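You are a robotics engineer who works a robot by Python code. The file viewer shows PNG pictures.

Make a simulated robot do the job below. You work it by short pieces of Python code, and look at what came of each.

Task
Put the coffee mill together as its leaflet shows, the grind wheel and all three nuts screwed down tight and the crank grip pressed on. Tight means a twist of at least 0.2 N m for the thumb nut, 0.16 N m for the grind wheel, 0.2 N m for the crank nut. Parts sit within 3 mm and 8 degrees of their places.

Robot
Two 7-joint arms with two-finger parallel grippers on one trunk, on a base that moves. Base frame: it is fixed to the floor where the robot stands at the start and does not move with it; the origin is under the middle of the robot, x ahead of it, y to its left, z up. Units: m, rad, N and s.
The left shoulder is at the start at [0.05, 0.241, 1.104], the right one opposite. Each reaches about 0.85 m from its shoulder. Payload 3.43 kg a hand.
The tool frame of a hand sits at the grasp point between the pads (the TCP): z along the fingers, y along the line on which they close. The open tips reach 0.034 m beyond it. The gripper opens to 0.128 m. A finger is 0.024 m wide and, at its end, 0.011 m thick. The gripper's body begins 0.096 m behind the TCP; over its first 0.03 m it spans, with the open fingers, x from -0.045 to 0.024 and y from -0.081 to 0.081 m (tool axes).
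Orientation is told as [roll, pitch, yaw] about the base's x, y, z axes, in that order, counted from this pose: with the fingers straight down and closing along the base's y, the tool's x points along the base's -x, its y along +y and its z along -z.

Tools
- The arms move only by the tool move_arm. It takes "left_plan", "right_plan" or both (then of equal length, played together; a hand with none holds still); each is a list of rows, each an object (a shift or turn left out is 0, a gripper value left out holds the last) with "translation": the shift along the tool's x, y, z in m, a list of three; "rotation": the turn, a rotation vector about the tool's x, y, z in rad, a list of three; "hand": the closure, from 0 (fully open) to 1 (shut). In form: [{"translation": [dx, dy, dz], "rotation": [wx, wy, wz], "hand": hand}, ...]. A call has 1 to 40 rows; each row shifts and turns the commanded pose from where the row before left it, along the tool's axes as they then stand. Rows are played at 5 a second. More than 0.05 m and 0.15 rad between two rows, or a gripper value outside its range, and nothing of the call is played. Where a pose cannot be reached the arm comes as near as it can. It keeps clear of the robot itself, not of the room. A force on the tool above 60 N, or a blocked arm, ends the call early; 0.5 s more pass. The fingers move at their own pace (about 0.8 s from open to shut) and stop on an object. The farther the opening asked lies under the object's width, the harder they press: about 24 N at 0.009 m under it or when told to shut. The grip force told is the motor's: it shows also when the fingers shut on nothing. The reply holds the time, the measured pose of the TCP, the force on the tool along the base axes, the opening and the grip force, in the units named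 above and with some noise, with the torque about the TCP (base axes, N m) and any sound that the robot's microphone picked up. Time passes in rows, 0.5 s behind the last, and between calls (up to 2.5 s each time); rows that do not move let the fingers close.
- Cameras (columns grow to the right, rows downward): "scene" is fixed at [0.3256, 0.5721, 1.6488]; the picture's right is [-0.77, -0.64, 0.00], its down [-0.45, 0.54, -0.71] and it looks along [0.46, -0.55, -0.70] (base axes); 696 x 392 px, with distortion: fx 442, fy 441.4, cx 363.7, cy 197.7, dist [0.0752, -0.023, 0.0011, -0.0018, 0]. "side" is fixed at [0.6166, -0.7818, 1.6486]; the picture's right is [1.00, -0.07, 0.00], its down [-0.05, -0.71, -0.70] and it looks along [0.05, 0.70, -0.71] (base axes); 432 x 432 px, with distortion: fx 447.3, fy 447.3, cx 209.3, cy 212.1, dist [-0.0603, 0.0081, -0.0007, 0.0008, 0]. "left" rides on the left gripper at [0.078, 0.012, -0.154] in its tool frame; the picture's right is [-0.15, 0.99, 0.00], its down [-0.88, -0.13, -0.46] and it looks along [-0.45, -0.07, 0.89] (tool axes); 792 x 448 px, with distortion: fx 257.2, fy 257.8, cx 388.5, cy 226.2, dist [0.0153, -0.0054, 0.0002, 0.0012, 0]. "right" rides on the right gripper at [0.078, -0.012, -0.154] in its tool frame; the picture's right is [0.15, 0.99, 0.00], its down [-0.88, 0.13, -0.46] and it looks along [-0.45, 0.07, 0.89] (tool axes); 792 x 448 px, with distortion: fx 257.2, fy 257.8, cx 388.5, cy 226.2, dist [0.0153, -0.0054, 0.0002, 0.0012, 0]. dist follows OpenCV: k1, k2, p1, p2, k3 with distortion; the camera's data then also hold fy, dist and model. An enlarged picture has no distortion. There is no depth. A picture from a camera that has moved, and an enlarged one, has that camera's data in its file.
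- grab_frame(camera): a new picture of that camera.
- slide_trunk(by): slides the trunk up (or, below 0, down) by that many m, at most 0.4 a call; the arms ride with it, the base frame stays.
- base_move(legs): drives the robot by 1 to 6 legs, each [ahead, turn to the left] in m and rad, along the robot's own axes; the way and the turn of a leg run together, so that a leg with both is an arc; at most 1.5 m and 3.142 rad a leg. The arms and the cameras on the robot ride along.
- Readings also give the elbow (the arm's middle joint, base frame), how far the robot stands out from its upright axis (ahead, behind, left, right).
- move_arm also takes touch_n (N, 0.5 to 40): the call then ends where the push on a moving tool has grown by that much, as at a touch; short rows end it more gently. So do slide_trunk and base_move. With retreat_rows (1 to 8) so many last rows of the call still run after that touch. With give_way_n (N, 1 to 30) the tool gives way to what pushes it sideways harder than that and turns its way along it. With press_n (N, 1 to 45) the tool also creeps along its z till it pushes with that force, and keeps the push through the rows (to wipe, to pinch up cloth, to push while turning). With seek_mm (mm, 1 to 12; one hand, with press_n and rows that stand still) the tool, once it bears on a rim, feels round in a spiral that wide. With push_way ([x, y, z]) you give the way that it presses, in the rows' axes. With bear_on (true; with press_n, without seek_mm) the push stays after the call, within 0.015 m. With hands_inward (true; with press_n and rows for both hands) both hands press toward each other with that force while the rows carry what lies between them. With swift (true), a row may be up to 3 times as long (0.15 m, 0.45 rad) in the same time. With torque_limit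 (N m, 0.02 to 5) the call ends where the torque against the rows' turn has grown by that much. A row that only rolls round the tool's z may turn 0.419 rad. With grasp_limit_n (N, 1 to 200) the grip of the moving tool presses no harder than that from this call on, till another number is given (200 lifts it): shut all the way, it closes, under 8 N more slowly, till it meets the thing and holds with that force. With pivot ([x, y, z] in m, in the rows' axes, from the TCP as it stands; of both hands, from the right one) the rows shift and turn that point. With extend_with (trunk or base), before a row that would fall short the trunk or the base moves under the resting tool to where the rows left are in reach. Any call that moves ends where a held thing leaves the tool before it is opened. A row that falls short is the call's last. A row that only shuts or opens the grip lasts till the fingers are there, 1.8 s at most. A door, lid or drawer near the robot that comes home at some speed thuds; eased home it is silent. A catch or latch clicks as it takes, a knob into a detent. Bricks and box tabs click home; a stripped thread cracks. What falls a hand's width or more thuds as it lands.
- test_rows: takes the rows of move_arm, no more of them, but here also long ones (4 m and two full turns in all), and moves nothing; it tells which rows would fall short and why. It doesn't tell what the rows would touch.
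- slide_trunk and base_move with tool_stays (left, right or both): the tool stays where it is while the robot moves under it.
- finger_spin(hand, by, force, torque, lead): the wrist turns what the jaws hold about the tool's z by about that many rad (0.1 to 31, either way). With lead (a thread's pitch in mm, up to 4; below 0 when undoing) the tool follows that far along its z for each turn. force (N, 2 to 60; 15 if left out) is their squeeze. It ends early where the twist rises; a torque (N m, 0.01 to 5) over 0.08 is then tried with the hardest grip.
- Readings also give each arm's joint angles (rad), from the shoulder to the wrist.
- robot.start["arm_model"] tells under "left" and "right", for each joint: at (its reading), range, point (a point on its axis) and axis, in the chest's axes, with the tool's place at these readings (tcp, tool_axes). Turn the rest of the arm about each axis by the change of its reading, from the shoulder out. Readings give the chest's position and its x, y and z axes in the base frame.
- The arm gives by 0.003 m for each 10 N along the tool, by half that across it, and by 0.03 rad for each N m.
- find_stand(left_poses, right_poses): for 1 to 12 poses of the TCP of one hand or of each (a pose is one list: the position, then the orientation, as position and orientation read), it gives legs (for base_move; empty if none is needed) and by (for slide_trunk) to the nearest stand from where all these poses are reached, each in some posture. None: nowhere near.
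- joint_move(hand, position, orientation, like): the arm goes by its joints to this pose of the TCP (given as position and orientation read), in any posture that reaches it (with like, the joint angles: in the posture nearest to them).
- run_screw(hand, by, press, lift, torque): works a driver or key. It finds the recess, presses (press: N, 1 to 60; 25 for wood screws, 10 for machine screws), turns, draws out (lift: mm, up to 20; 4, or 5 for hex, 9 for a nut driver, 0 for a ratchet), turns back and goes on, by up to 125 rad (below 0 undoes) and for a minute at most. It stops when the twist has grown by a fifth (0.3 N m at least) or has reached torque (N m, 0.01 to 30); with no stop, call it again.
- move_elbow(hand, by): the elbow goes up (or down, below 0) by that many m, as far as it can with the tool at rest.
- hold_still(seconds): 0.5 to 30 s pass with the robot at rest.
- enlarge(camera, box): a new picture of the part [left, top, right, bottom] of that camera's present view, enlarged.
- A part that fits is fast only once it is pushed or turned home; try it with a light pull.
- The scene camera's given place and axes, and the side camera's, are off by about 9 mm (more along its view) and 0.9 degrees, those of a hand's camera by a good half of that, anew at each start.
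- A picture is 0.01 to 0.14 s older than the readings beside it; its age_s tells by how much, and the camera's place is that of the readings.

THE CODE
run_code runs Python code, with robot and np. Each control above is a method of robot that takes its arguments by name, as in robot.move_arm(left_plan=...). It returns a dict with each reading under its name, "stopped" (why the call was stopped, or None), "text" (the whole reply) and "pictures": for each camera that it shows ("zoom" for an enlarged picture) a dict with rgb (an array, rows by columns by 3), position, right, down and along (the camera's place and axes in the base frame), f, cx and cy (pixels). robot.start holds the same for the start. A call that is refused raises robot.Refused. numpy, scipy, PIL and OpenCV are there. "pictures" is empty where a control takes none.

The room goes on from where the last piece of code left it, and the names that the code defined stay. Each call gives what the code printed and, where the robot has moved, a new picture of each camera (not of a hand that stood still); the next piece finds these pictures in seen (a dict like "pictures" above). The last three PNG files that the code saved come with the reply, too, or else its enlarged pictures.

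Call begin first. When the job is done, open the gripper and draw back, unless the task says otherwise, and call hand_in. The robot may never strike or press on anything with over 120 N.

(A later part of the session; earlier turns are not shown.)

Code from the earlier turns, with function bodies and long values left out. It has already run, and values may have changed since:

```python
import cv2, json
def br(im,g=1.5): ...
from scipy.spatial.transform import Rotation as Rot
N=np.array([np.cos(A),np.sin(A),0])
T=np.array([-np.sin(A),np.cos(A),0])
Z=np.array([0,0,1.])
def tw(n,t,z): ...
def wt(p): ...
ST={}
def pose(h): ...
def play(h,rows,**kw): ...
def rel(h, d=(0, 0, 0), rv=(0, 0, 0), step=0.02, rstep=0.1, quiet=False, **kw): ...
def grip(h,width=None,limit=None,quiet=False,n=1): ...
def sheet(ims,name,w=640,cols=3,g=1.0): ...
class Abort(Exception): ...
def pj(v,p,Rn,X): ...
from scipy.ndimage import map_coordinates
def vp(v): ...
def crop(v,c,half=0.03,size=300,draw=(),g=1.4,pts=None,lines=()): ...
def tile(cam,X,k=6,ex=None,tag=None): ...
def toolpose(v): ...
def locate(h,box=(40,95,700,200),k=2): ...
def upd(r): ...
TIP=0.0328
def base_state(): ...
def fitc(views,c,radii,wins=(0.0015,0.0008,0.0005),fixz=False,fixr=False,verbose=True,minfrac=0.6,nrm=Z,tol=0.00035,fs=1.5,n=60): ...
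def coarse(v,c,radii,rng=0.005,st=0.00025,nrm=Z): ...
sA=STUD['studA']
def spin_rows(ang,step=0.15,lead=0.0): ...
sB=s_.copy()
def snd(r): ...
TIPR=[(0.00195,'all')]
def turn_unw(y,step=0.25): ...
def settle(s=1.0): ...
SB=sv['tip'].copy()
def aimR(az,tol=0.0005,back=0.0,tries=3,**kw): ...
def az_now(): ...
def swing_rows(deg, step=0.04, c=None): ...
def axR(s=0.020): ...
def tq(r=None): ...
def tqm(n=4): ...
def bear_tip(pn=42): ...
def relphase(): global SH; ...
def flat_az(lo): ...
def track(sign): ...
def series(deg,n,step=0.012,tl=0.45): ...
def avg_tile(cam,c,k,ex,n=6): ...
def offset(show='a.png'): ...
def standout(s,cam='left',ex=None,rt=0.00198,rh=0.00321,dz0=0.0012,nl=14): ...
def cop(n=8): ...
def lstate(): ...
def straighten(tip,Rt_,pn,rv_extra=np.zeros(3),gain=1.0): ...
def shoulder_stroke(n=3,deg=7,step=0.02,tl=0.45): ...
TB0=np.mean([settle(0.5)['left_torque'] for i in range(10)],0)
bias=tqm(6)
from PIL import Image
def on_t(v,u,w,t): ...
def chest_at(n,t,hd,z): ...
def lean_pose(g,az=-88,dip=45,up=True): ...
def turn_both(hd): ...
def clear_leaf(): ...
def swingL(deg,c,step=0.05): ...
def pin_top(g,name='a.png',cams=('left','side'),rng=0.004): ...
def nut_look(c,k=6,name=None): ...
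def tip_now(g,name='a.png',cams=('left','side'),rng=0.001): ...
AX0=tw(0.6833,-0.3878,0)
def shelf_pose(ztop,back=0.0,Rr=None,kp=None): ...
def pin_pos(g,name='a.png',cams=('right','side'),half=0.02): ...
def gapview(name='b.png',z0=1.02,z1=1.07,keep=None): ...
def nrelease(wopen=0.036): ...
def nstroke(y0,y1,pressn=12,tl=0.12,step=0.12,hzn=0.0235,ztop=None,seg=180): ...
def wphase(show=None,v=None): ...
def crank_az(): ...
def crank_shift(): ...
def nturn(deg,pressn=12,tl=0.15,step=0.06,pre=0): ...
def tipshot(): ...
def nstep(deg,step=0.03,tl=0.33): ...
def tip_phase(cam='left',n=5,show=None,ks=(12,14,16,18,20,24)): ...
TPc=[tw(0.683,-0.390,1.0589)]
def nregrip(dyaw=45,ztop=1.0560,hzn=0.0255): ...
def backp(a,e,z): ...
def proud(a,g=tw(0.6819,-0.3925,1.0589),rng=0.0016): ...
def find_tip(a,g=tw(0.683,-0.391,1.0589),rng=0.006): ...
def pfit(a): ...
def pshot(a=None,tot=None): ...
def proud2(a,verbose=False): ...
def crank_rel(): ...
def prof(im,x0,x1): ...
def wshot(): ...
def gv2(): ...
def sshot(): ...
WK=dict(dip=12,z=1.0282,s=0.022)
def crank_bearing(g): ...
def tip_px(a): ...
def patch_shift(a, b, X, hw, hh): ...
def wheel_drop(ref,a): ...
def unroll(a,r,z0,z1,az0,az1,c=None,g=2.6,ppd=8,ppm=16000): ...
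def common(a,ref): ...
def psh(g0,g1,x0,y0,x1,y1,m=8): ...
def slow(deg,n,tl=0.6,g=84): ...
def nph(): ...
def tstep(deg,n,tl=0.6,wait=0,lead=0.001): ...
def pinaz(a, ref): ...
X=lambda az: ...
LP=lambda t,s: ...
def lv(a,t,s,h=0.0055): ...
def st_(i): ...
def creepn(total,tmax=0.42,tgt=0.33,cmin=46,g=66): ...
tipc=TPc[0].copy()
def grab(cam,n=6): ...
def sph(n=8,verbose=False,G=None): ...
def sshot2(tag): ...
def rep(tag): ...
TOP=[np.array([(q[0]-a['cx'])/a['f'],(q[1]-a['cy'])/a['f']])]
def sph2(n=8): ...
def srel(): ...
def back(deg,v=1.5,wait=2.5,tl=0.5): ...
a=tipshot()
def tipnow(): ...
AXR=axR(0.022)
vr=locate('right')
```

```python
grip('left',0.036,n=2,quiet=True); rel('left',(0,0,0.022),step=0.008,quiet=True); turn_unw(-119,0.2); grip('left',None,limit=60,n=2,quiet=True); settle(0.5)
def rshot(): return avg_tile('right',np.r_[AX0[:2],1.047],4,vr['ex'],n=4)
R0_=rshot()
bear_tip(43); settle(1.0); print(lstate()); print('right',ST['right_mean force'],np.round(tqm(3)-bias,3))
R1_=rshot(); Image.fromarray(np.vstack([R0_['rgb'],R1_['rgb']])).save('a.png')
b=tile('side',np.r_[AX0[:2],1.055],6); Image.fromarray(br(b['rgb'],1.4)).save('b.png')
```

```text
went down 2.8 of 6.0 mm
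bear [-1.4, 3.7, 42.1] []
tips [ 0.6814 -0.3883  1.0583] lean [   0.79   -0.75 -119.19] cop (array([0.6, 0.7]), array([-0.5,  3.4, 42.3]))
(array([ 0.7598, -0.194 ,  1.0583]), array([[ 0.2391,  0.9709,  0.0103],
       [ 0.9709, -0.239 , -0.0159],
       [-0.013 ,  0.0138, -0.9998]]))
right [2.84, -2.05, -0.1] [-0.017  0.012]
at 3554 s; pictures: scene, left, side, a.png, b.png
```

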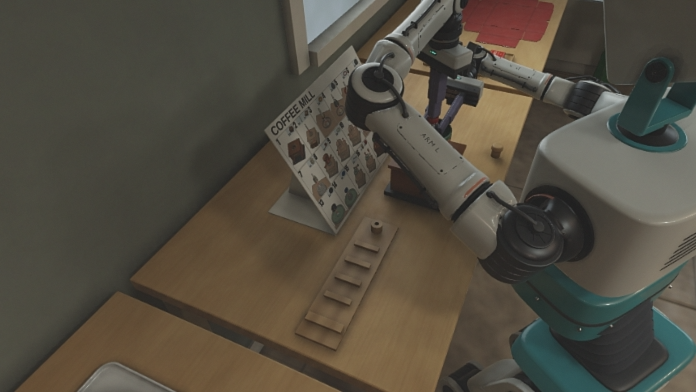

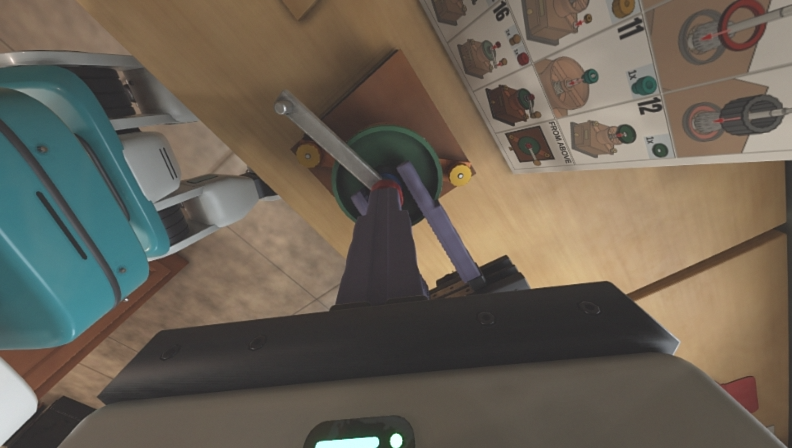

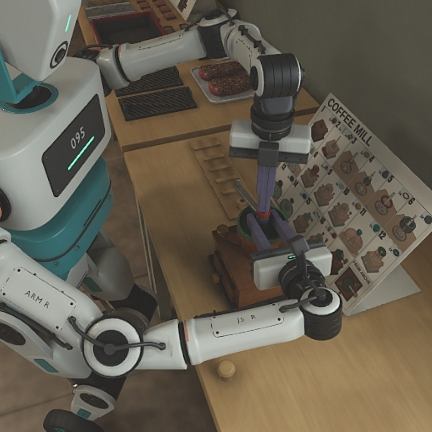

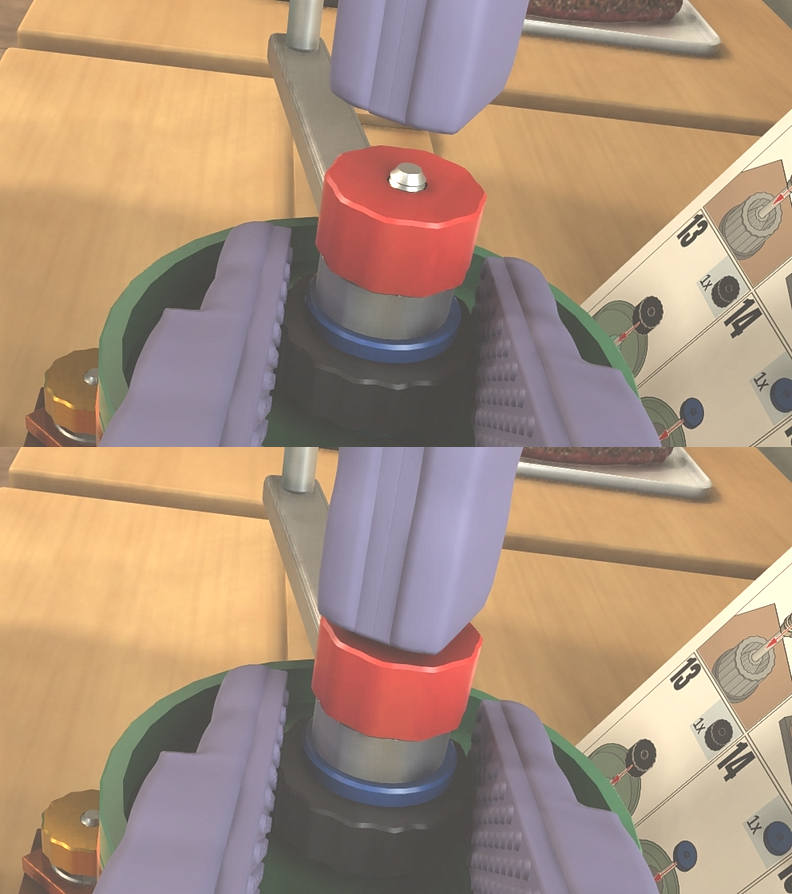

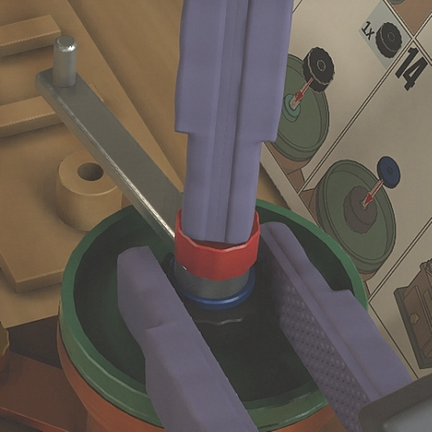

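```python
def nut_rel(a,ref,azr,show=False):
    # angle of the nut's corners in the right hand's frame (deg, mod 36), from its lower edge against the hub
    im=common(a,ref).astype(np.float32); red=cv2.GaussianBlur((im[...,0]-im[...,1])/(im[...,0]+im[...,1]+10),(0,0),0.7); pv=vp(ref); c=AX0*[1,1,0]+Z*1.0425
    th=np.radians(azr+180+np.arange(-52,52.1,1.0)); U=np.cos(th)[:,None]*N+np.sin(th)[:,None]*T; zs=np.arange(-0.0035,0.0035,0.00003)
    q=pj(ref,*pv,((c+U*0.0127)[:,None]+zs[None,:,None]*Z).reshape(-1,3)); v=map_coordinates(red,[q[:,1],q[:,0]],order=1).reshape(len(th),-1)
    hi=v[:,-30:].mean(1,keepdims=True); lo=v[:,:30].mean(1,keepdims=True); f=np.clip((v-lo)/(hi-lo+1e-6),0,1); f=np.clip((f-0.25)*2,0,1); z=(1-f).sum(1)*0.03
    ok=(hi-lo)[:,0]>0.1; x_=th-np.radians(azr+180); M=np.column_stack([np.ones_like(th),x_,x_**2,x_**3,np.cos(10*x_),np.sin(10*x_),np.cos(20*x_),np.sin(20*x_)])
    x=np.linalg.lstsq(M[ok],z[ok],rcond=None)[0]; return round(float(np.degrees(np.arctan2(-x[5],-x[4]))/10%36),1),round(float(np.hypot(x[4],x[5])),3)
RREF=R1_; AZR=az_now(); print(nut_rel(R0_,RREF,AZR),nut_rel(R1_,RREF,AZR))
WL=[]; RS_=[R1_]
def wstep(deg,step,tl=0.45):
    r=upd(robot.move_arm(right_plan=swing_rows(deg,step),torque_limit=tl)); t=np.array(tq(r))-bias; s=[x[:70] for x in snd(r) if 'joints allow' not in x]
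    a=rshot(); RS_.append(a); nr=nut_rel(a,RREF,AZR); WL.append((az_now(),t[0],t[1],nr[0]))
    print('az %.1f R %.2f L %.2f nut'%(az_now(),t[0],t[1]),nr,'FR',r['right_contact_force'],'FL',r['left_contact_force'],'w',ST['right_width'],s); return t,s
for i in range(4):
    t,s=wstep(11,0.02)
    if s: break
Image.fromarray(np.vstack([RS_[0]['rgb'],RS_[-1]['rgb']])).save('a.png')
```

```text
(19.7, 0.18) (19.5, 0.191)
az 74.2 R 0.11 L 0.08 nut (21.6, 0.192) FR [2.9, -0.6, 0.2] FL [-0.9, 1.7, 41.9] w 0.0343 []
az 63.1 R 0.11 L 0.08 nut (22.6, 0.192) FR [2.3, -0.5, -0.1] FL [-0.9, 1.6, 42.4] w 0.0343 []
az 52.2 R 0.15 L 0.03 nut (23.7, 0.196) FR [2.2, -2.9, -0.2] FL [-0.1, 2.5, 42.3] w 0.0343 []
az 41.4 R 0.14 L 0.06 nut (25.5, 0.194) FR [1.9, -1.4, 0.3] FL [-0.6, 1.7, 42.2] w 0.0343 []
at 3563 s; pictures: scene, right, side, a.png
```

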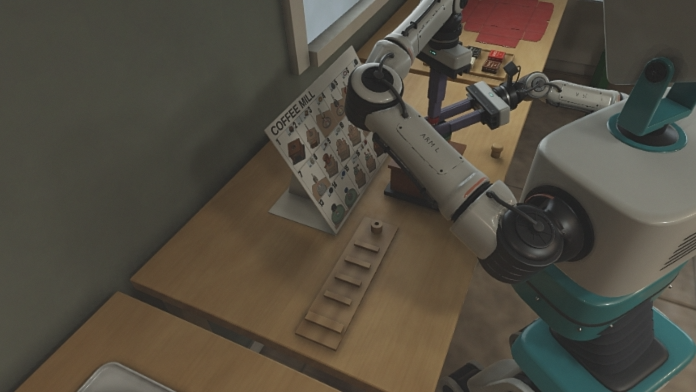

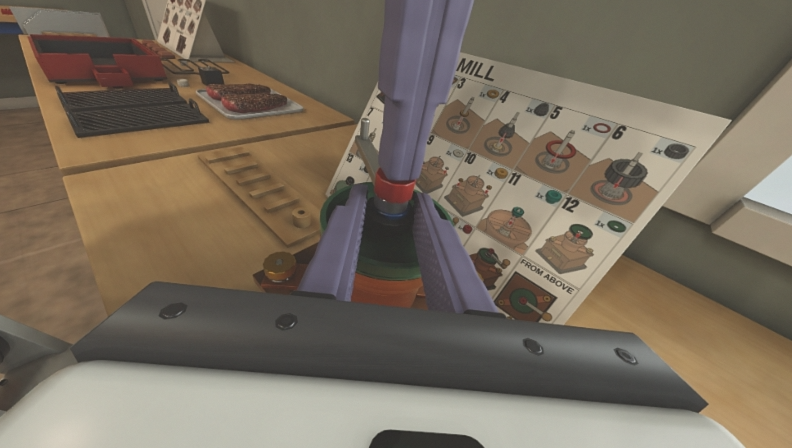

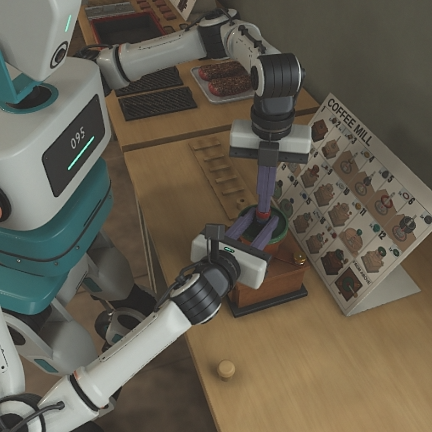

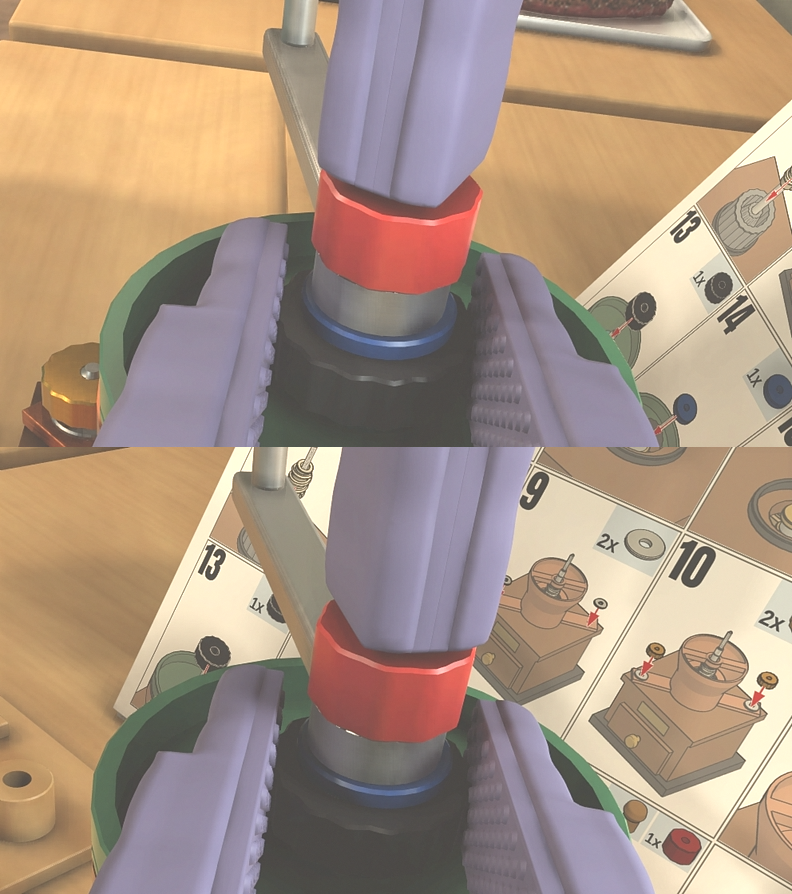

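```python
def rregrip(az):
    global AXR
    grip('right',0.048,n=2,quiet=True); play('right',swing_rows(-(az-az_now()),0.08)); settle(0.6); e=aimR(az,**WK); AXR=axR(0.022)
    grip('right',None,limit=60,n=2,quiet=True); print('regrip az %.1f'%az_now(),e,'w',ST['right_width'],'FR',ST['right_mean force'],'FL',ST['left_mean force'],np.round(tqm(3)-bias,3))
rregrip(85.5)
a=rshot(); RS_.append(a); print(nut_rel(a,RREF,AZR))
for i in range(3):
    F=ST['left_mean force'][2]
    if F>50: break
    rel('left',(0,0,-min(0.002,(52-F)*0.0003)),step=0.001,quiet=True); settle(0.8); print(ST['left_mean force'])
print(lstate()[0]); a=rshot(); Image.fromarray(a['rgb']).save('a.png')
vl=locate('left'); Image.fromarray(br(tile('left',np.r_[AX0[:2],1.04],3,vl['ex'])['rgb'],1.5)).save('b.png')
```

```text
regrip az 85.5 [ 0.1   0.22 -0.17] w 0.0346 FR [-1.04, 0.13, 0.21] FL [0.83, 0.37, 41.29] [0.039 0.032]
(17.5, 0.191)
[1.52, 0.23, 43.24]
[0.92, 1.8, 48.55]
[1.44, 1.2, 48.63]
tips [ 0.6818 -0.389   1.0583] lean [   1.27   -0.99 -119.09] cop (array([0.3, 1. ]), array([ 1.9,  0.6, 48.5]))
[ 0.7604 -0.1946  1.0583]
at 3583 s; pictures: scene, right, side, a.png, b.png
```

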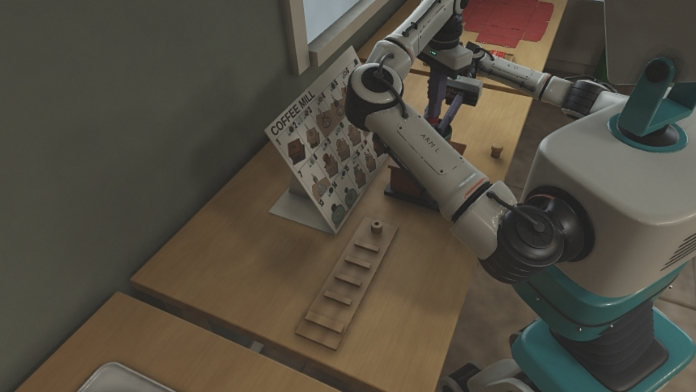

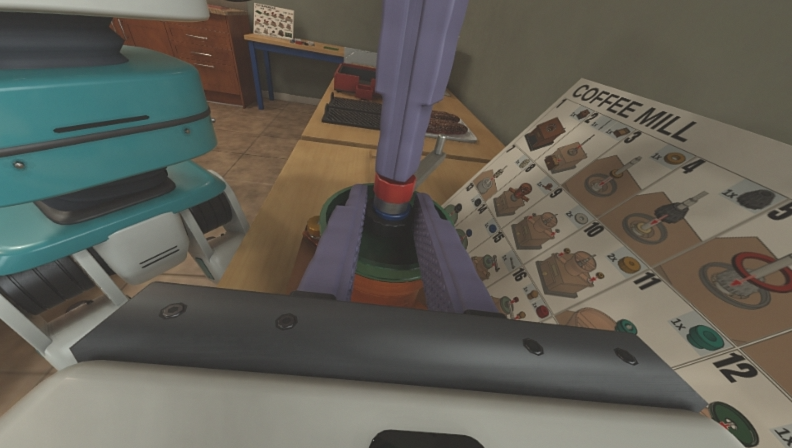

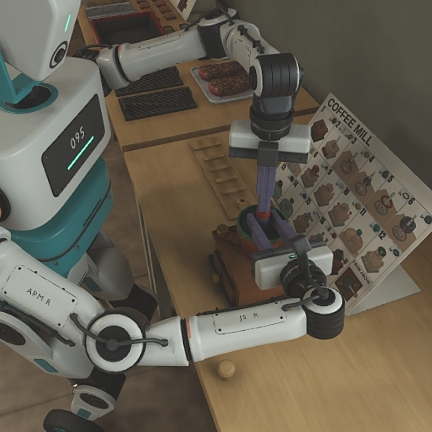

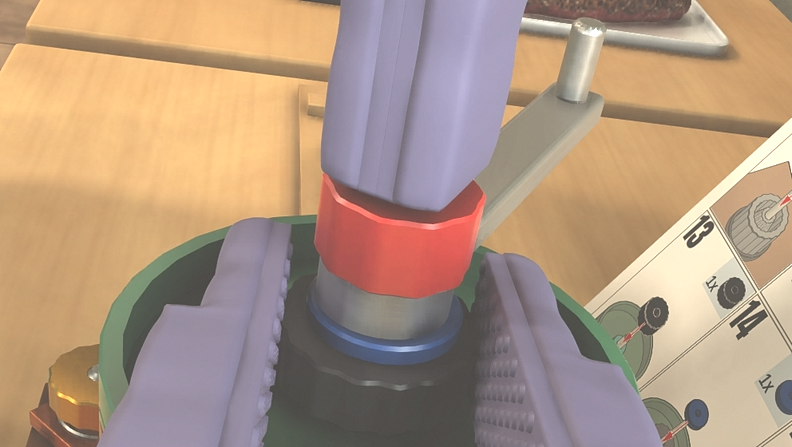

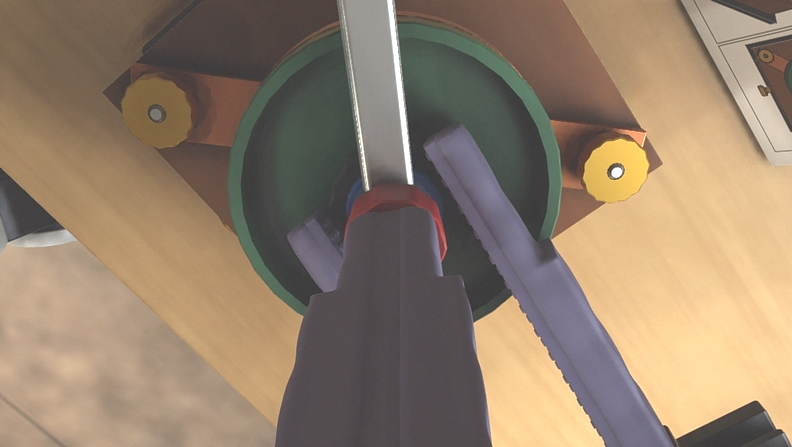

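```python
RE=[6.0]; last=[17.5]
def wslow(deg=9,v=1.2,tl=0.45):
    t,s=wstep(deg,np.radians(v)/5*1.001,tl); d=(WL[-1][3]-last[0]+9)%36-9; last[0]=WL[-1][3]; RE[0]+=d; print('     wheel on shaft +%.1f, in all %.1f'%(d,RE[0])); return t,s,d
for i in range(5):
    t,s,d=wslow()
    if s or d<1.5: break
Image.fromarray(RS_[-1]['rgb']).save('a.png')
```

```text
az 76.8 R -0.01 L -0.01 nut (19.3, 0.184) FR [-1.0, 2.2, -0.5] FL [0.6, -0.1, 47.8] w 0.0346 []
     wheel on shaft +1.8, in all 7.8
az 68.0 R 0.16 L 0.08 nut (21.6, 0.208) FR [1.0, 0.5, -0.2] FL [-0.8, 0.4, 48.5] w 0.0346 []
     wheel on shaft +2.3, in all 10.1
az 59.1 R 0.10 L 0.07 nut (23.6, 0.197) FR [0.6, 1.9, 0.6] FL [0.6, -0.8, 47.9] w 0.0346 []
     wheel on shaft +2.0, in all 12.1
az 49.9 R 0.15 L 0.06 nut (25.8, 0.195) FR [0.1, 0.7, -4.4] FL [0.2, 0.5, 48.8] w 0.0346 []
     wheel on shaft +2.2, in all 14.3
az 41.2 R 0.09 L 0.11 nut (28.5, 0.201) FR [1.0, -0.9, -0.7] FL [-0.9, 1.0, 48.8] w 0.0346 []
     wheel on shaft +2.7, in all 17.0
at 3623 s; pictures: scene, right, side, a.png
```

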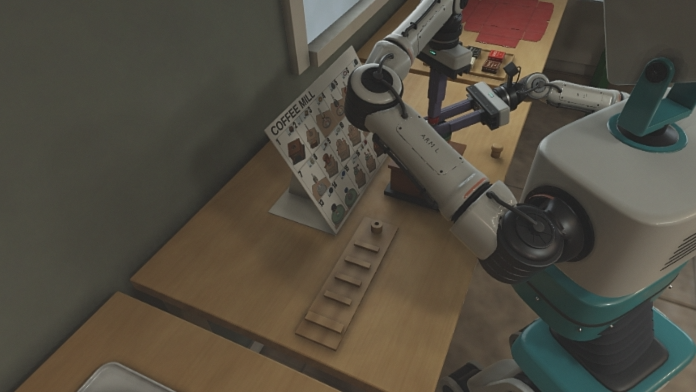

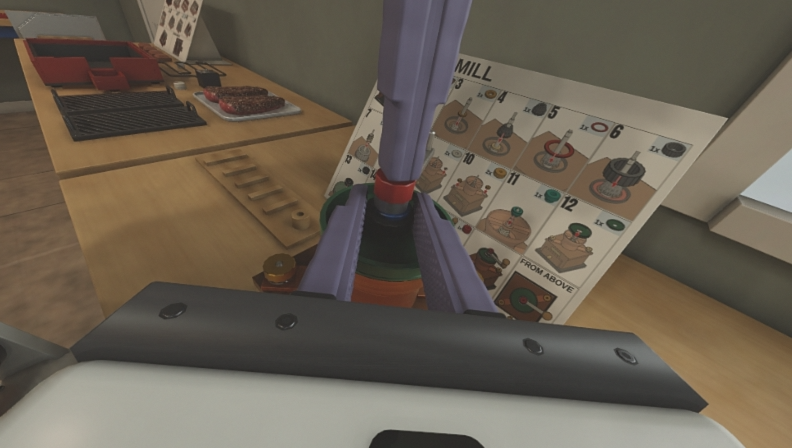

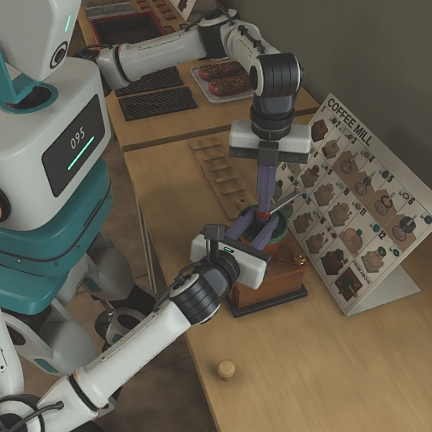

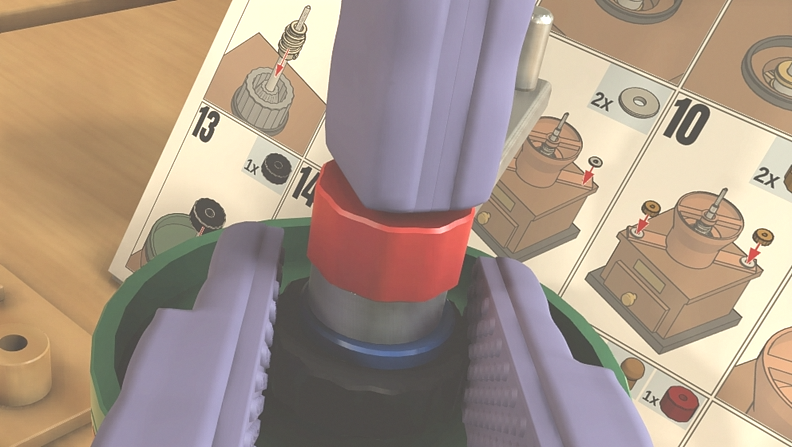

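```python
def lift_left():
    F=settle(0.5)['left_mean force'][2]; rel('left',(0,0,F*0.0003+0.0025),step=0.004,quiet=True); settle(0.5); return ST['left_mean force']
def push_left(Ft=53):
    vl=locate('left'); tp_,Rt_=toolpose(vl); e=wt(np.r_[AX0[:2],0]+tw(0.0012,0.0,0)-(tp_+Rt_[:,2]*TIP))
    if np.hypot(*e[:2])>0.0007: rel('left',(e[0],e[1],0),step=0.002,quiet=True)
    r=rel('left',(0,0,-0.012),step=0.002,touch_n=6,quiet=True); settle(0.5)
    for i in range(5):
        F=ST['left_mean force'][2]
        if F>Ft-2.5: break
        if F<3: raise Abort('no touch')
        rel('left',(0,0,-min(0.008,(Ft-F)*0.00028)),step=0.002,quiet=True); settle(0.8)
    return ST['left_mean force']
def wback(az=85):
    print('lifted',lift_left()); r=upd(robot.move_arm(right_plan=swing_rows(-(az-az_now()),0.07),torque_limit=0.2)); settle(0.5); print('az %.1f'%az_now(),ST['right_mean force'],r['stopped'])
def wfast(deg,v,tl=0.45):
    t0=float(ST['text'].split('\n')[0].split()[-1]); t,s=wstep(deg,np.radians(v)/5*1.001,tl); d=(WL[-1][3]-last[0]+9)%36-9; last[0]=WL[-1][3]; RE[0]+=d; print('     wheel on shaft +%.1f, in all %.1f, stroke %.1f s'%(d,RE[0],deg/v)); return t,s,d
wback(); print(push_left(),cop(3)); a=rshot(); last[0]=nut_rel(a,RREF,AZR)[0]; print(last)
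for i in range(2): wfast(23,14)
settle(2); print(nut_rel(rshot(),RREF,AZR))
Image.fromarray(RS_[-1]['rgb']).save('a.png')
```

```text
lifted [0.47, -1.15, 19.04]
az 84.6 [-1.36, 2.74, 0.25] None
Traceback (most recent call last):
  File "code315", line 17, in <module>
    wback(); print(push_left(),cop(3)); a=rshot(); last[0]=nut_rel(a,RREF,AZR)[0]; print(last)
                   ~~~~~~~~~^^
  File "code315", line 10, in push_left
    if F<3: raise Abort('no touch')
            ^^^^^^^^^^^^^^^^^^^^^^^
Abort: no touch
at 3632 s; pictures: scene, right, left, side, 7061_zoom.png, 7062_zoom.png
```

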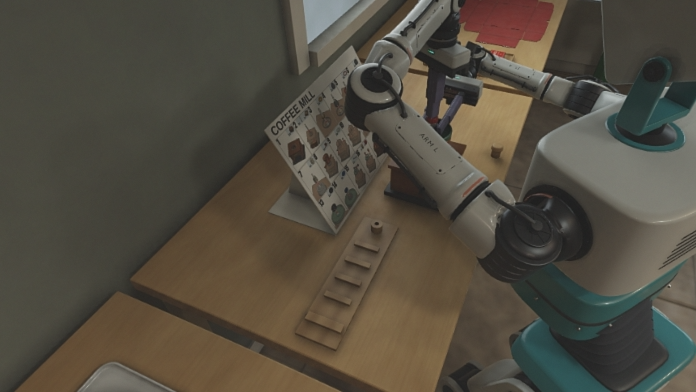

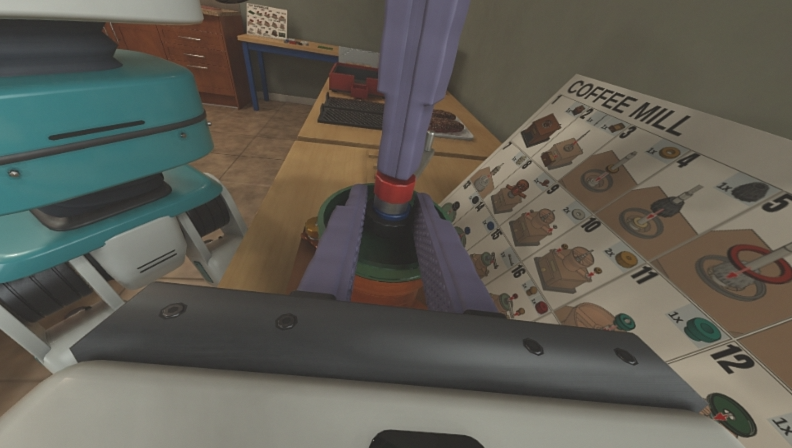

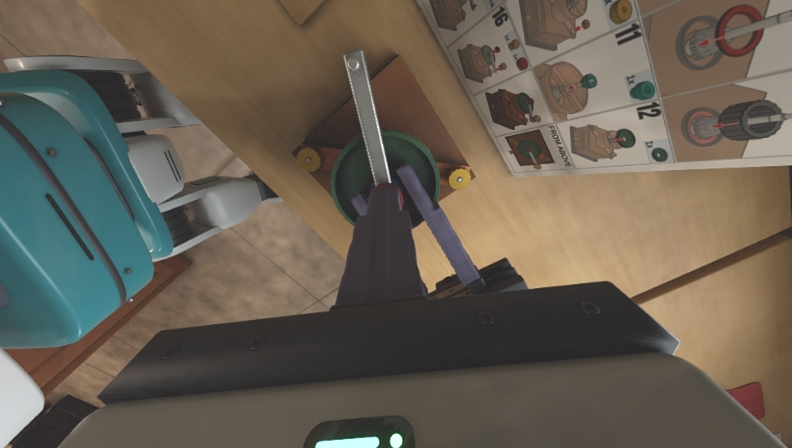

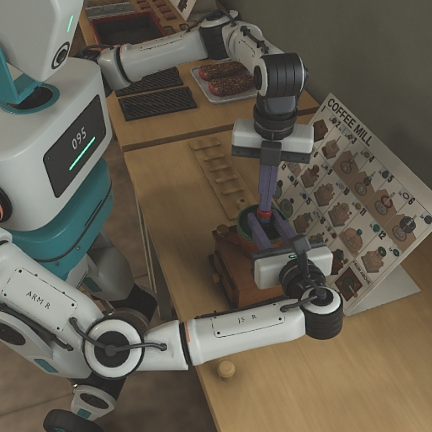

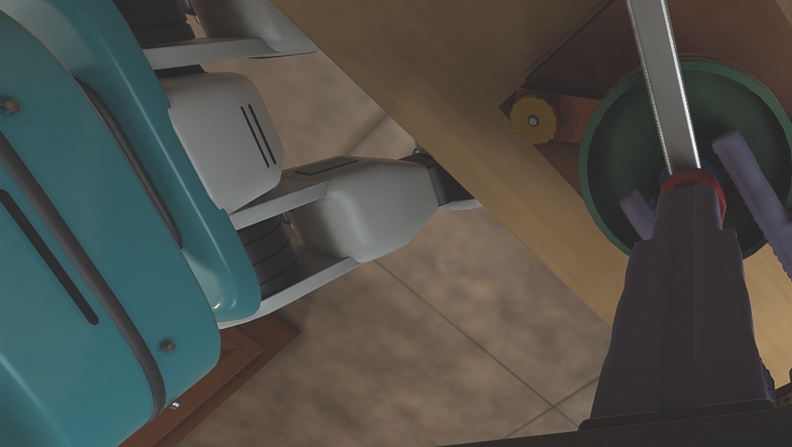

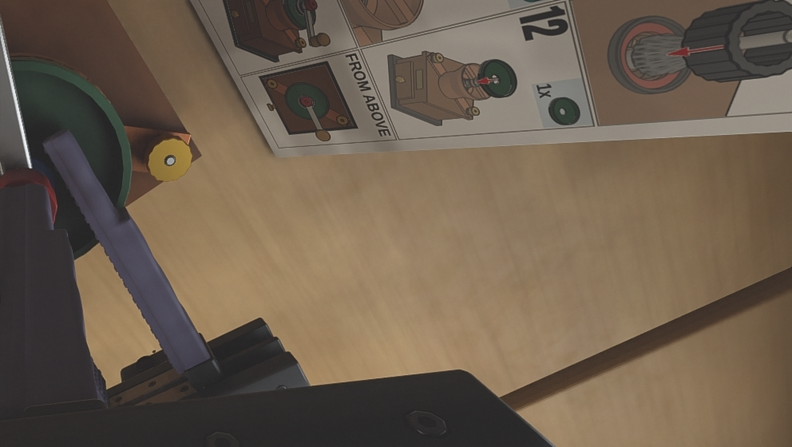

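```python
def lift_left():
    for i in range(4):
        F=settle(0.5)['left_mean force'][2]
        if F<0.8: break
        rel('left',(0,0,F*0.00058+0.001),step=0.005,quiet=True)
    return ST['left_mean force']
def push_left(Ft=53):
    vl=locate('left'); tp_,Rt_=toolpose(vl); tip=tp_+Rt_[:,2]*TIP; e=wt(np.r_[AX0[:2],0]+tw(0.0012,0.0,0)-tip)
    if np.hypot(*e[:2])>0.0007 and ST['left_mean force'][2]<3: rel('left',(e[0],e[1],0),step=0.002,quiet=True)
    if tip[2]>1.0605: rel('left',(0,0,1.0595-tip[2]),step=0.002,quiet=True)
    r=upd(robot.move_arm(left_plan=[{}]*10,press_n=44)); settle(0.5)
    for i in range(4):
        F=ST['left_mean force'][2]
        if F>Ft-2.0: break
        if F<25: raise Abort('no push %s'%F)
        rel('left',(0,0,-min(0.004,(Ft-F)*0.00045)),step=0.0015,quiet=True); settle(0.8)
    return ST['left_mean force']
print(settle(0.5)['left_mean force']); print(push_left()); lstate(); a=rshot(); last[0]=nut_rel(a,RREF,AZR)[0]; print(last)
for i in range(2): wfast(23,14)
settle(2); print(nut_rel(rshot(),RREF,AZR))
Image.fromarray(RS_[-1]['rgb']).save('a.png')
```

```text
[0.05, -0.99, 2.36]
[-0.2, 5.63, 53.02]
tips [ 0.6827 -0.3882  1.0582] lean [   1.36   -1.05 -119.16] cop (array([-0.8, -1.4]), array([ 1.6,  5.4, 53.1]))
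[28.4]
az 61.4 R 0.16 L 0.06 nut (30.6, 0.189) FR [1.6, -6.1, 0.9] FL [-0.8, 4.2, 53.0] w 0.0346 []
     wheel on shaft +2.2, in all 19.2, stroke 1.6 s
az 38.6 R 0.10 L 0.10 nut (32.8, 0.195) FR [1.3, -3.1, -0.2] FL [-2.0, 5.4, 52.9] w 0.0346 []
     wheel on shaft +2.2, in all 21.4, stroke 1.6 s
(33.1, 0.194)
at 3650 s; pictures: scene, right, side, a.png
```

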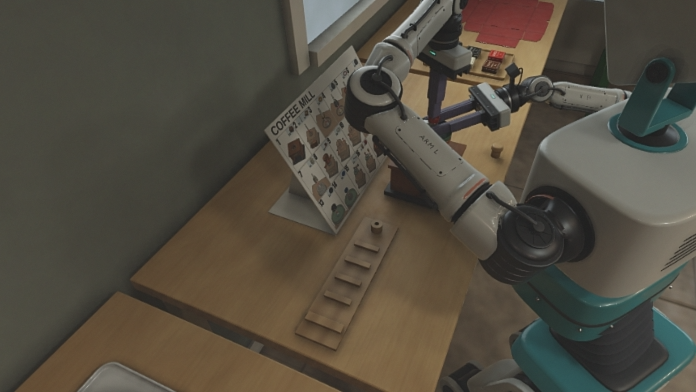

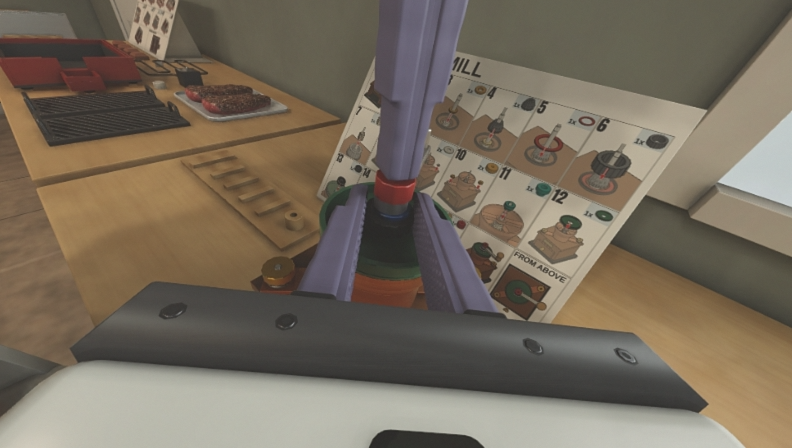

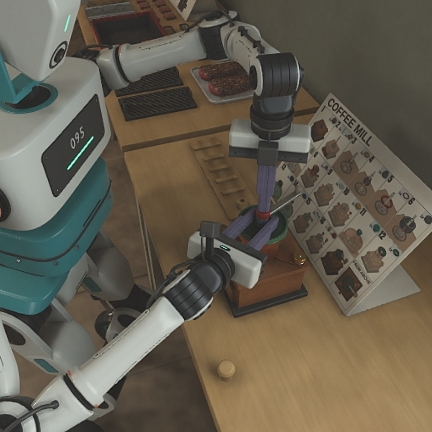

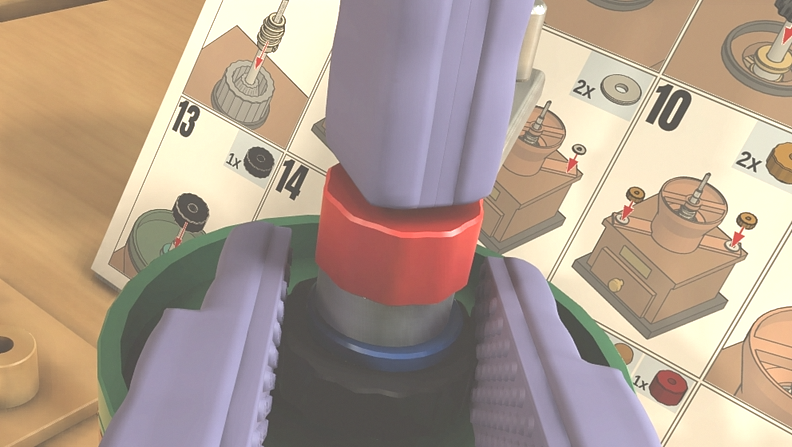

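```python
wback(); print(push_left(52)); a=rshot(); print(last,nut_rel(a,RREF,AZR)); last[0]=nut_rel(a,RREF,AZR)[0]
def slow_stroke(n=10,v=0.6):
    low=0
    for i in range(n):
        if az_now()-v*7.9<35: break
        t,s,d=wslow(v*7.9,v)
        if s: return 'stop'
        low=low+1 if d<0.6 else 0
        if low>=2: return 'seated'
    return 'end'
print(slow_stroke()); Image.fromarray(RS_[-1]['rgb']).save('a.png')
```

```text
lifted [-0.09, 0.5, -0.1]
az 85.1 [-0.38, -0.76, 4.52] None
[-1.38, 4.01, 51.71]
[32.8] (32.9, 0.213)
az 80.2 R 0.08 L 0.06 nut (34.4, 0.212) FR [0.4, -3.4, -0.2] FL [0.6, 3.0, 51.2] w 0.0346 []
     wheel on shaft +1.5, in all 22.9
az 75.7 R 0.14 L 0.08 nut (0.2, 0.206) FR [-2.7, -3.3, -0.1] FL [2.0, 3.8, 51.3] w 0.0346 []
     wheel on shaft +1.8, in all 24.7
az 70.9 R 0.07 L 0.08 nut (1.8, 0.205) FR [-5.9, -5.4, -0.1] FL [4.2, 4.3, 50.3] w 0.0346 []
     wheel on shaft +1.6, in all 26.3
az 66.2 R 0.08 L 0.08 nut (3.4, 0.208) FR [-9.8, -5.0, 1.7] FL [5.6, 4.3, 50.5] w 0.0346 []
     wheel on shaft +1.6, in all 27.9
az 61.6 R 0.10 L 0.06 nut (5.3, 0.2) FR [-10.7, -2.9, 0.8] FL [5.4, 4.3, 49.4] w 0.0346 []
     wheel on shaft +1.9, in all 29.8
az 57.0 R 0.09 L 0.08 nut (7.8, 0.219) FR [-14.1, -5.1, 1.1] FL [6.7, 3.9, 49.2] w 0.0346 []
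     wheel on shaft +2.5, in all 32.3
az 52.4 R 0.08 L 0.09 nut (9.7, 0.209) FR [-17.9, -2.6, 1.9] FL [7.3, 4.3, 49.3] w 0.0346 []
     wheel on shaft +1.9, in all 34.2
az 47.1 R 0.05 L 0.08 nut (11.7, 0.207) FR [-20.0, -3.3, 1.2] FL [8.2, 3.9, 48.9] w 0.0346 []
     wheel on shaft +2.0, in all 36.2
az 42.5 R 0.13 L 0.06 nut (14.1, 0.212) FR [-22.8, -3.5, 1.0] FL [8.5, 3.9, 48.2] w 0.0346 []
     wheel on shaft +2.4, in all 38.6
az 37.6 R 0.07 L 0.03 nut (16.5, 0.21) FR [-26.0, -1.7, 1.8] FL [9.5, 3.2, 48.7] w 0.0346 []
     wheel on shaft +2.4, in all 41.0
end
at 3746 s; pictures: scene, right, left, side, a.png
```

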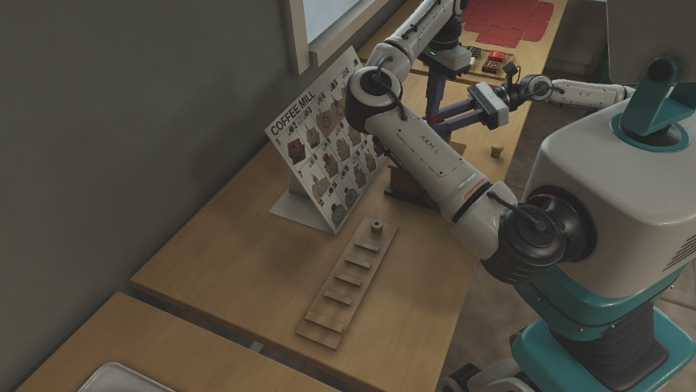

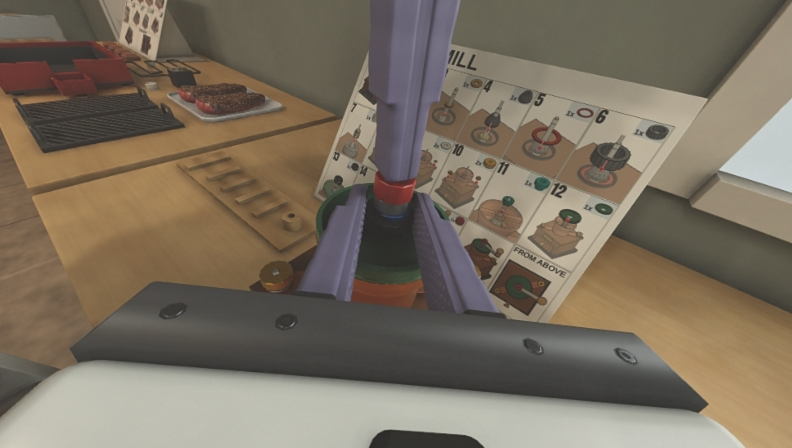

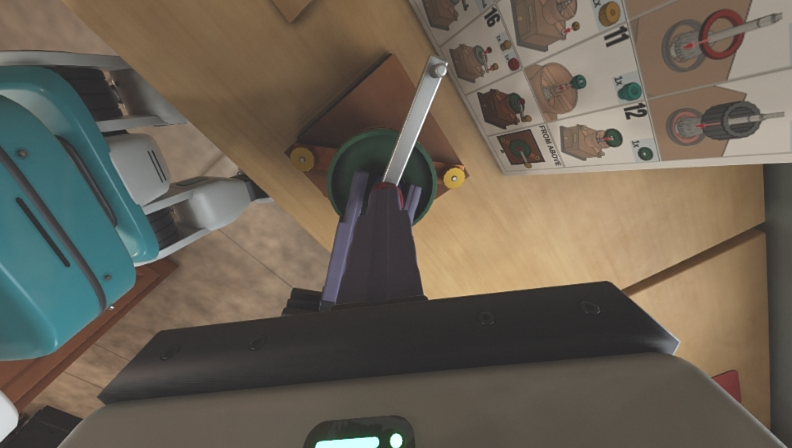

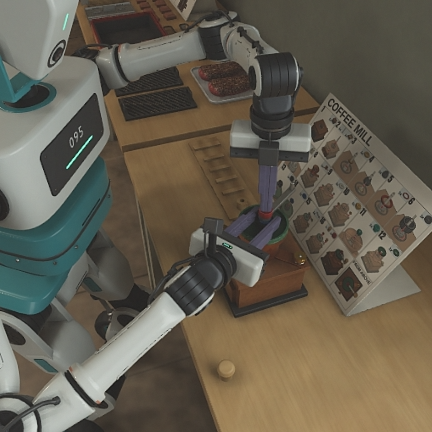

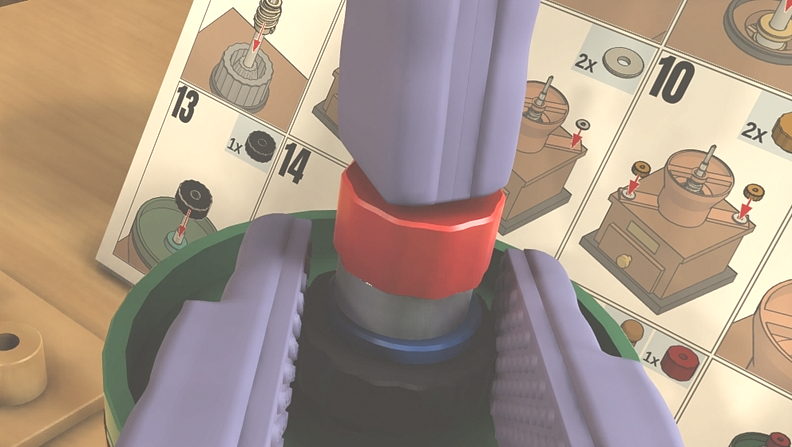

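```python
def relieve(h='right',tol=2.0,k=0.00022):
    for i in range(10):
        F=np.array(settle(0.5)[h+'_mean force']); Fh=F*[1,1,0]
        if np.linalg.norm(Fh)<tol: break
        d=Fh*k; d*=min(1,0.003/np.linalg.norm(d)); d*=max(1,0.0007/np.linalg.norm(d)); p,Rc=pose(h); upd(robot.move_arm(**{h+'_plan':[{'translation':(Rc.T@d/2).tolist()}]*2+[{}]}))
        print('  moved',np.round(wt(d)*1000,1),ST['right_contact_force'],ST['left_contact_force'])
relieve(); print('lifted',lift_left()); relieve()
print(np.round(base_state(),4),'axis by right',wt(axR(0.022)),'AXR',wt(AXR))
vl=locate('left'); print(vl['n']); ims=[]
for nm,s in (('sA',sA),('sB',sB)):
    a=tile('left',s,6,vl['ex']); c0=coarse(a,s,TIPR,0.004); c_,_,g=fitc([a],c0,TIPR,wins=(0.001,0.0006,0.0004),minfrac=0.4,fixr=True,fixz=True,verbose=False); print(nm,'shift mm',np.round(wt(c_-s)*1000,2),len(g)); ims.append(crop(a,s,0.02,500,draw=[(s,0.002)]))
sheet(ims,'a.png',w=500); a=rshot(); print(nut_rel(a,RREF,AZR)); Image.fromarray(a['rgb']).save('b.png')
```

```text
moved [-2.9  0.6  0. ] [-19.4, -1.2, 1.6] [8.9, 2.9, 49.0]
  moved [-2.9  0.6  0. ] [-12.8, 1.9, 2.0] [6.7, 3.2, 49.7]
  moved [-2.6  0.9  0. ] [-9.0, 1.5, 0.8] [5.5, 2.6, 50.3]
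  moved [-2.   0.7  0. ] [-7.1, 2.1, -0.4] [4.3, 2.1, 49.9]
  moved [-1.3  0.8  0. ] [-3.8, 0.8, 0.4] [3.8, 1.1, 50.1]
  moved [-0.8  0.3 -0. ] [-1.6, 2.1, -0.2] [3.5, 1.6, 49.5]
  moved [-0.4  0.6  0. ] [-1.9, 1.3, -0.3] [2.5, 0.9, 50.3]
  moved [-0.2  0.7 -0. ] [-2.4, 0.0, -0.9] [2.2, 2.3, 51.6]
lifted [-0.14, 0.44, 0.01]
  moved [-0.7  0.7  0. ] [-3.2, 1.9, 0.9] [-0.1, -0.4, -0.2]
  moved [-0.6  0.6  0. ] [-2.1, 1.7, 2.4] [1.0, 0.5, 0.0]
  moved [-0.5  0.5  0. ] [-0.1, 2.0, 2.4] [0.3, 0.4, -0.1]
  moved [-0.2  0.7  0. ] [-2.4, 1.9, 3.1] [-0.1, 0.1, 0.3]
  moved [-0.2  0.7  0. ] [-1.8, 0.4, 2.6] [-0.2, 0.5, 0.5]
[  0.2577  -0.1431 -35.0025] axis by right [ 0.6835 -0.3902  1.0267] AXR [ 0.6838 -0.3878  1.0286]
45
sA shift mm [ 1.02 -0.42  0.  ] 1
sB shift mm [ 0.65 -0.55  0.  ] 1
(18.2, 0.209)
at 3766 s; pictures: scene, side, a.png, b.png
```

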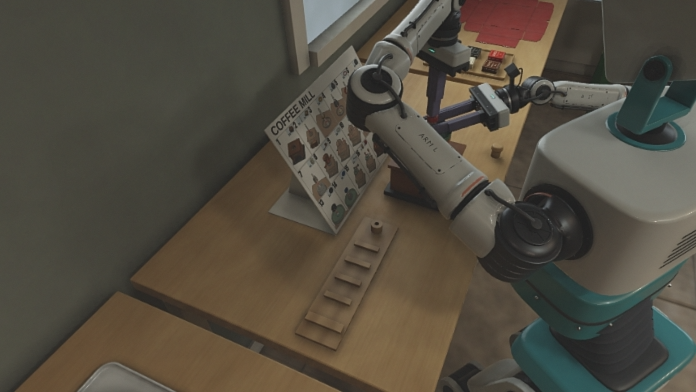

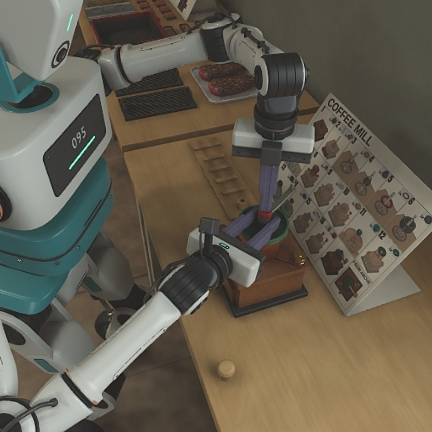

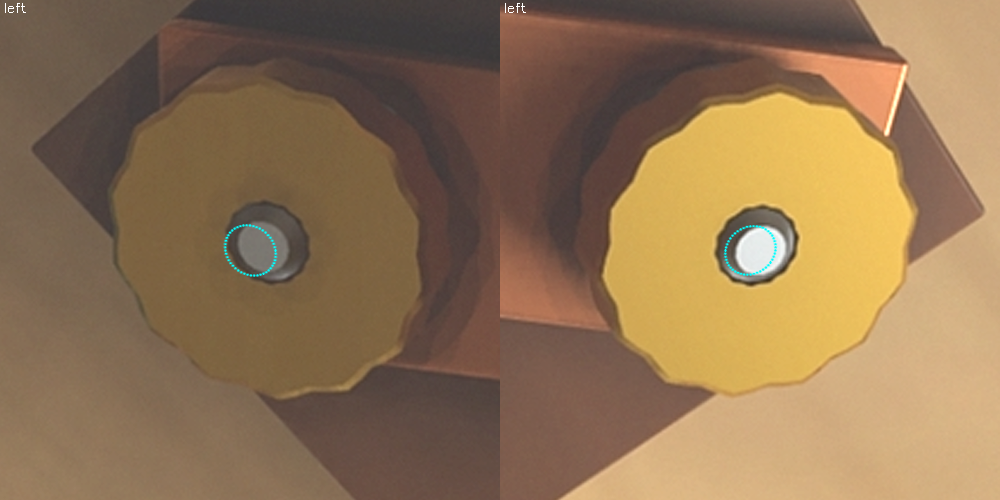

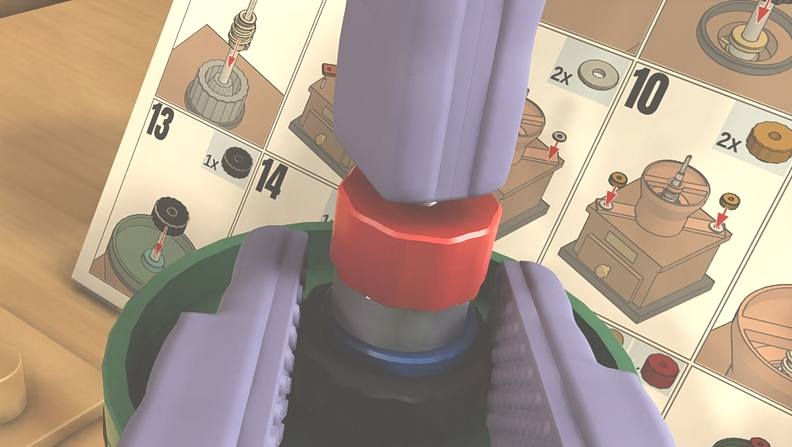

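```python
def swing_rows(deg,step=0.04,c=None):
    # turn the right tool about the upright through c; deg>0 is clockwise from above; shifts go in whole tenths of a mm
    p,Rc=pose('right'); c=np.r_[(AXR if c is None else c)[:2],p[2]]; n=int(np.ceil(abs(np.radians(deg))/step)); Q=Rot.from_rotvec(-Z*np.radians(deg)/n).as_matrix()
    d=Rc.T@(Q@(p-c)+c-p); w=Rc.T@(-Z*np.radians(deg)/n); k=np.arange(n+1)[:,None]
    D=np.diff(np.round(k*d,4),axis=0); W=np.diff(np.round(k*w,4),axis=0)
    return [{'translation':np.round(D[i],4).tolist(),'rotation':np.round(W[i],4).tolist()} for i in range(n)]
grip('right',0.048,n=2,quiet=True); rel('right',(0,0,0.001),quiet=True); settle(0.6)
vr=locate('right'); vl=locate('left'); print(vr['n'],vl['n'])
sh=[]
for cam,ex in (('side',None),('left',vl['ex']),('right',vr['ex'])):
    for nm,s in (('sA',sA),('sB',sB)):
        a=tile(cam,s,6,ex)
        try:
            c0=coarse(a,s,TIPR,0.003); c_,_,g=fitc([a],c0,TIPR,wins=(0.0008,0.0005,0.0004),minfrac=0.5,fixr=True,fixz=True,verbose=False)
            if len(g): print(cam,nm,'shift mm',np.round(wt(c_-s)*1000,2)); sh.append(c_-s)
        except Exception as ex_: print(cam,nm,ex_)
print(aimR(az_now(),**WK),az_now()); a=rshot(); Image.fromarray(a['rgb']).save('b.png'); print(ST['right_mean force'])
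```

```text
127 45
left sA shift mm [ 1.02 -0.42  0.  ]
left sB shift mm [ 0.65 -0.55  0.  ]
right sA shift mm [ 0.57 -0.91  0.  ]
[0.24 0.39 0.26] 35.35746330651445
[0.1, 0.09, 0.14]
at 3770 s; pictures: scene, right, side, b.png
```

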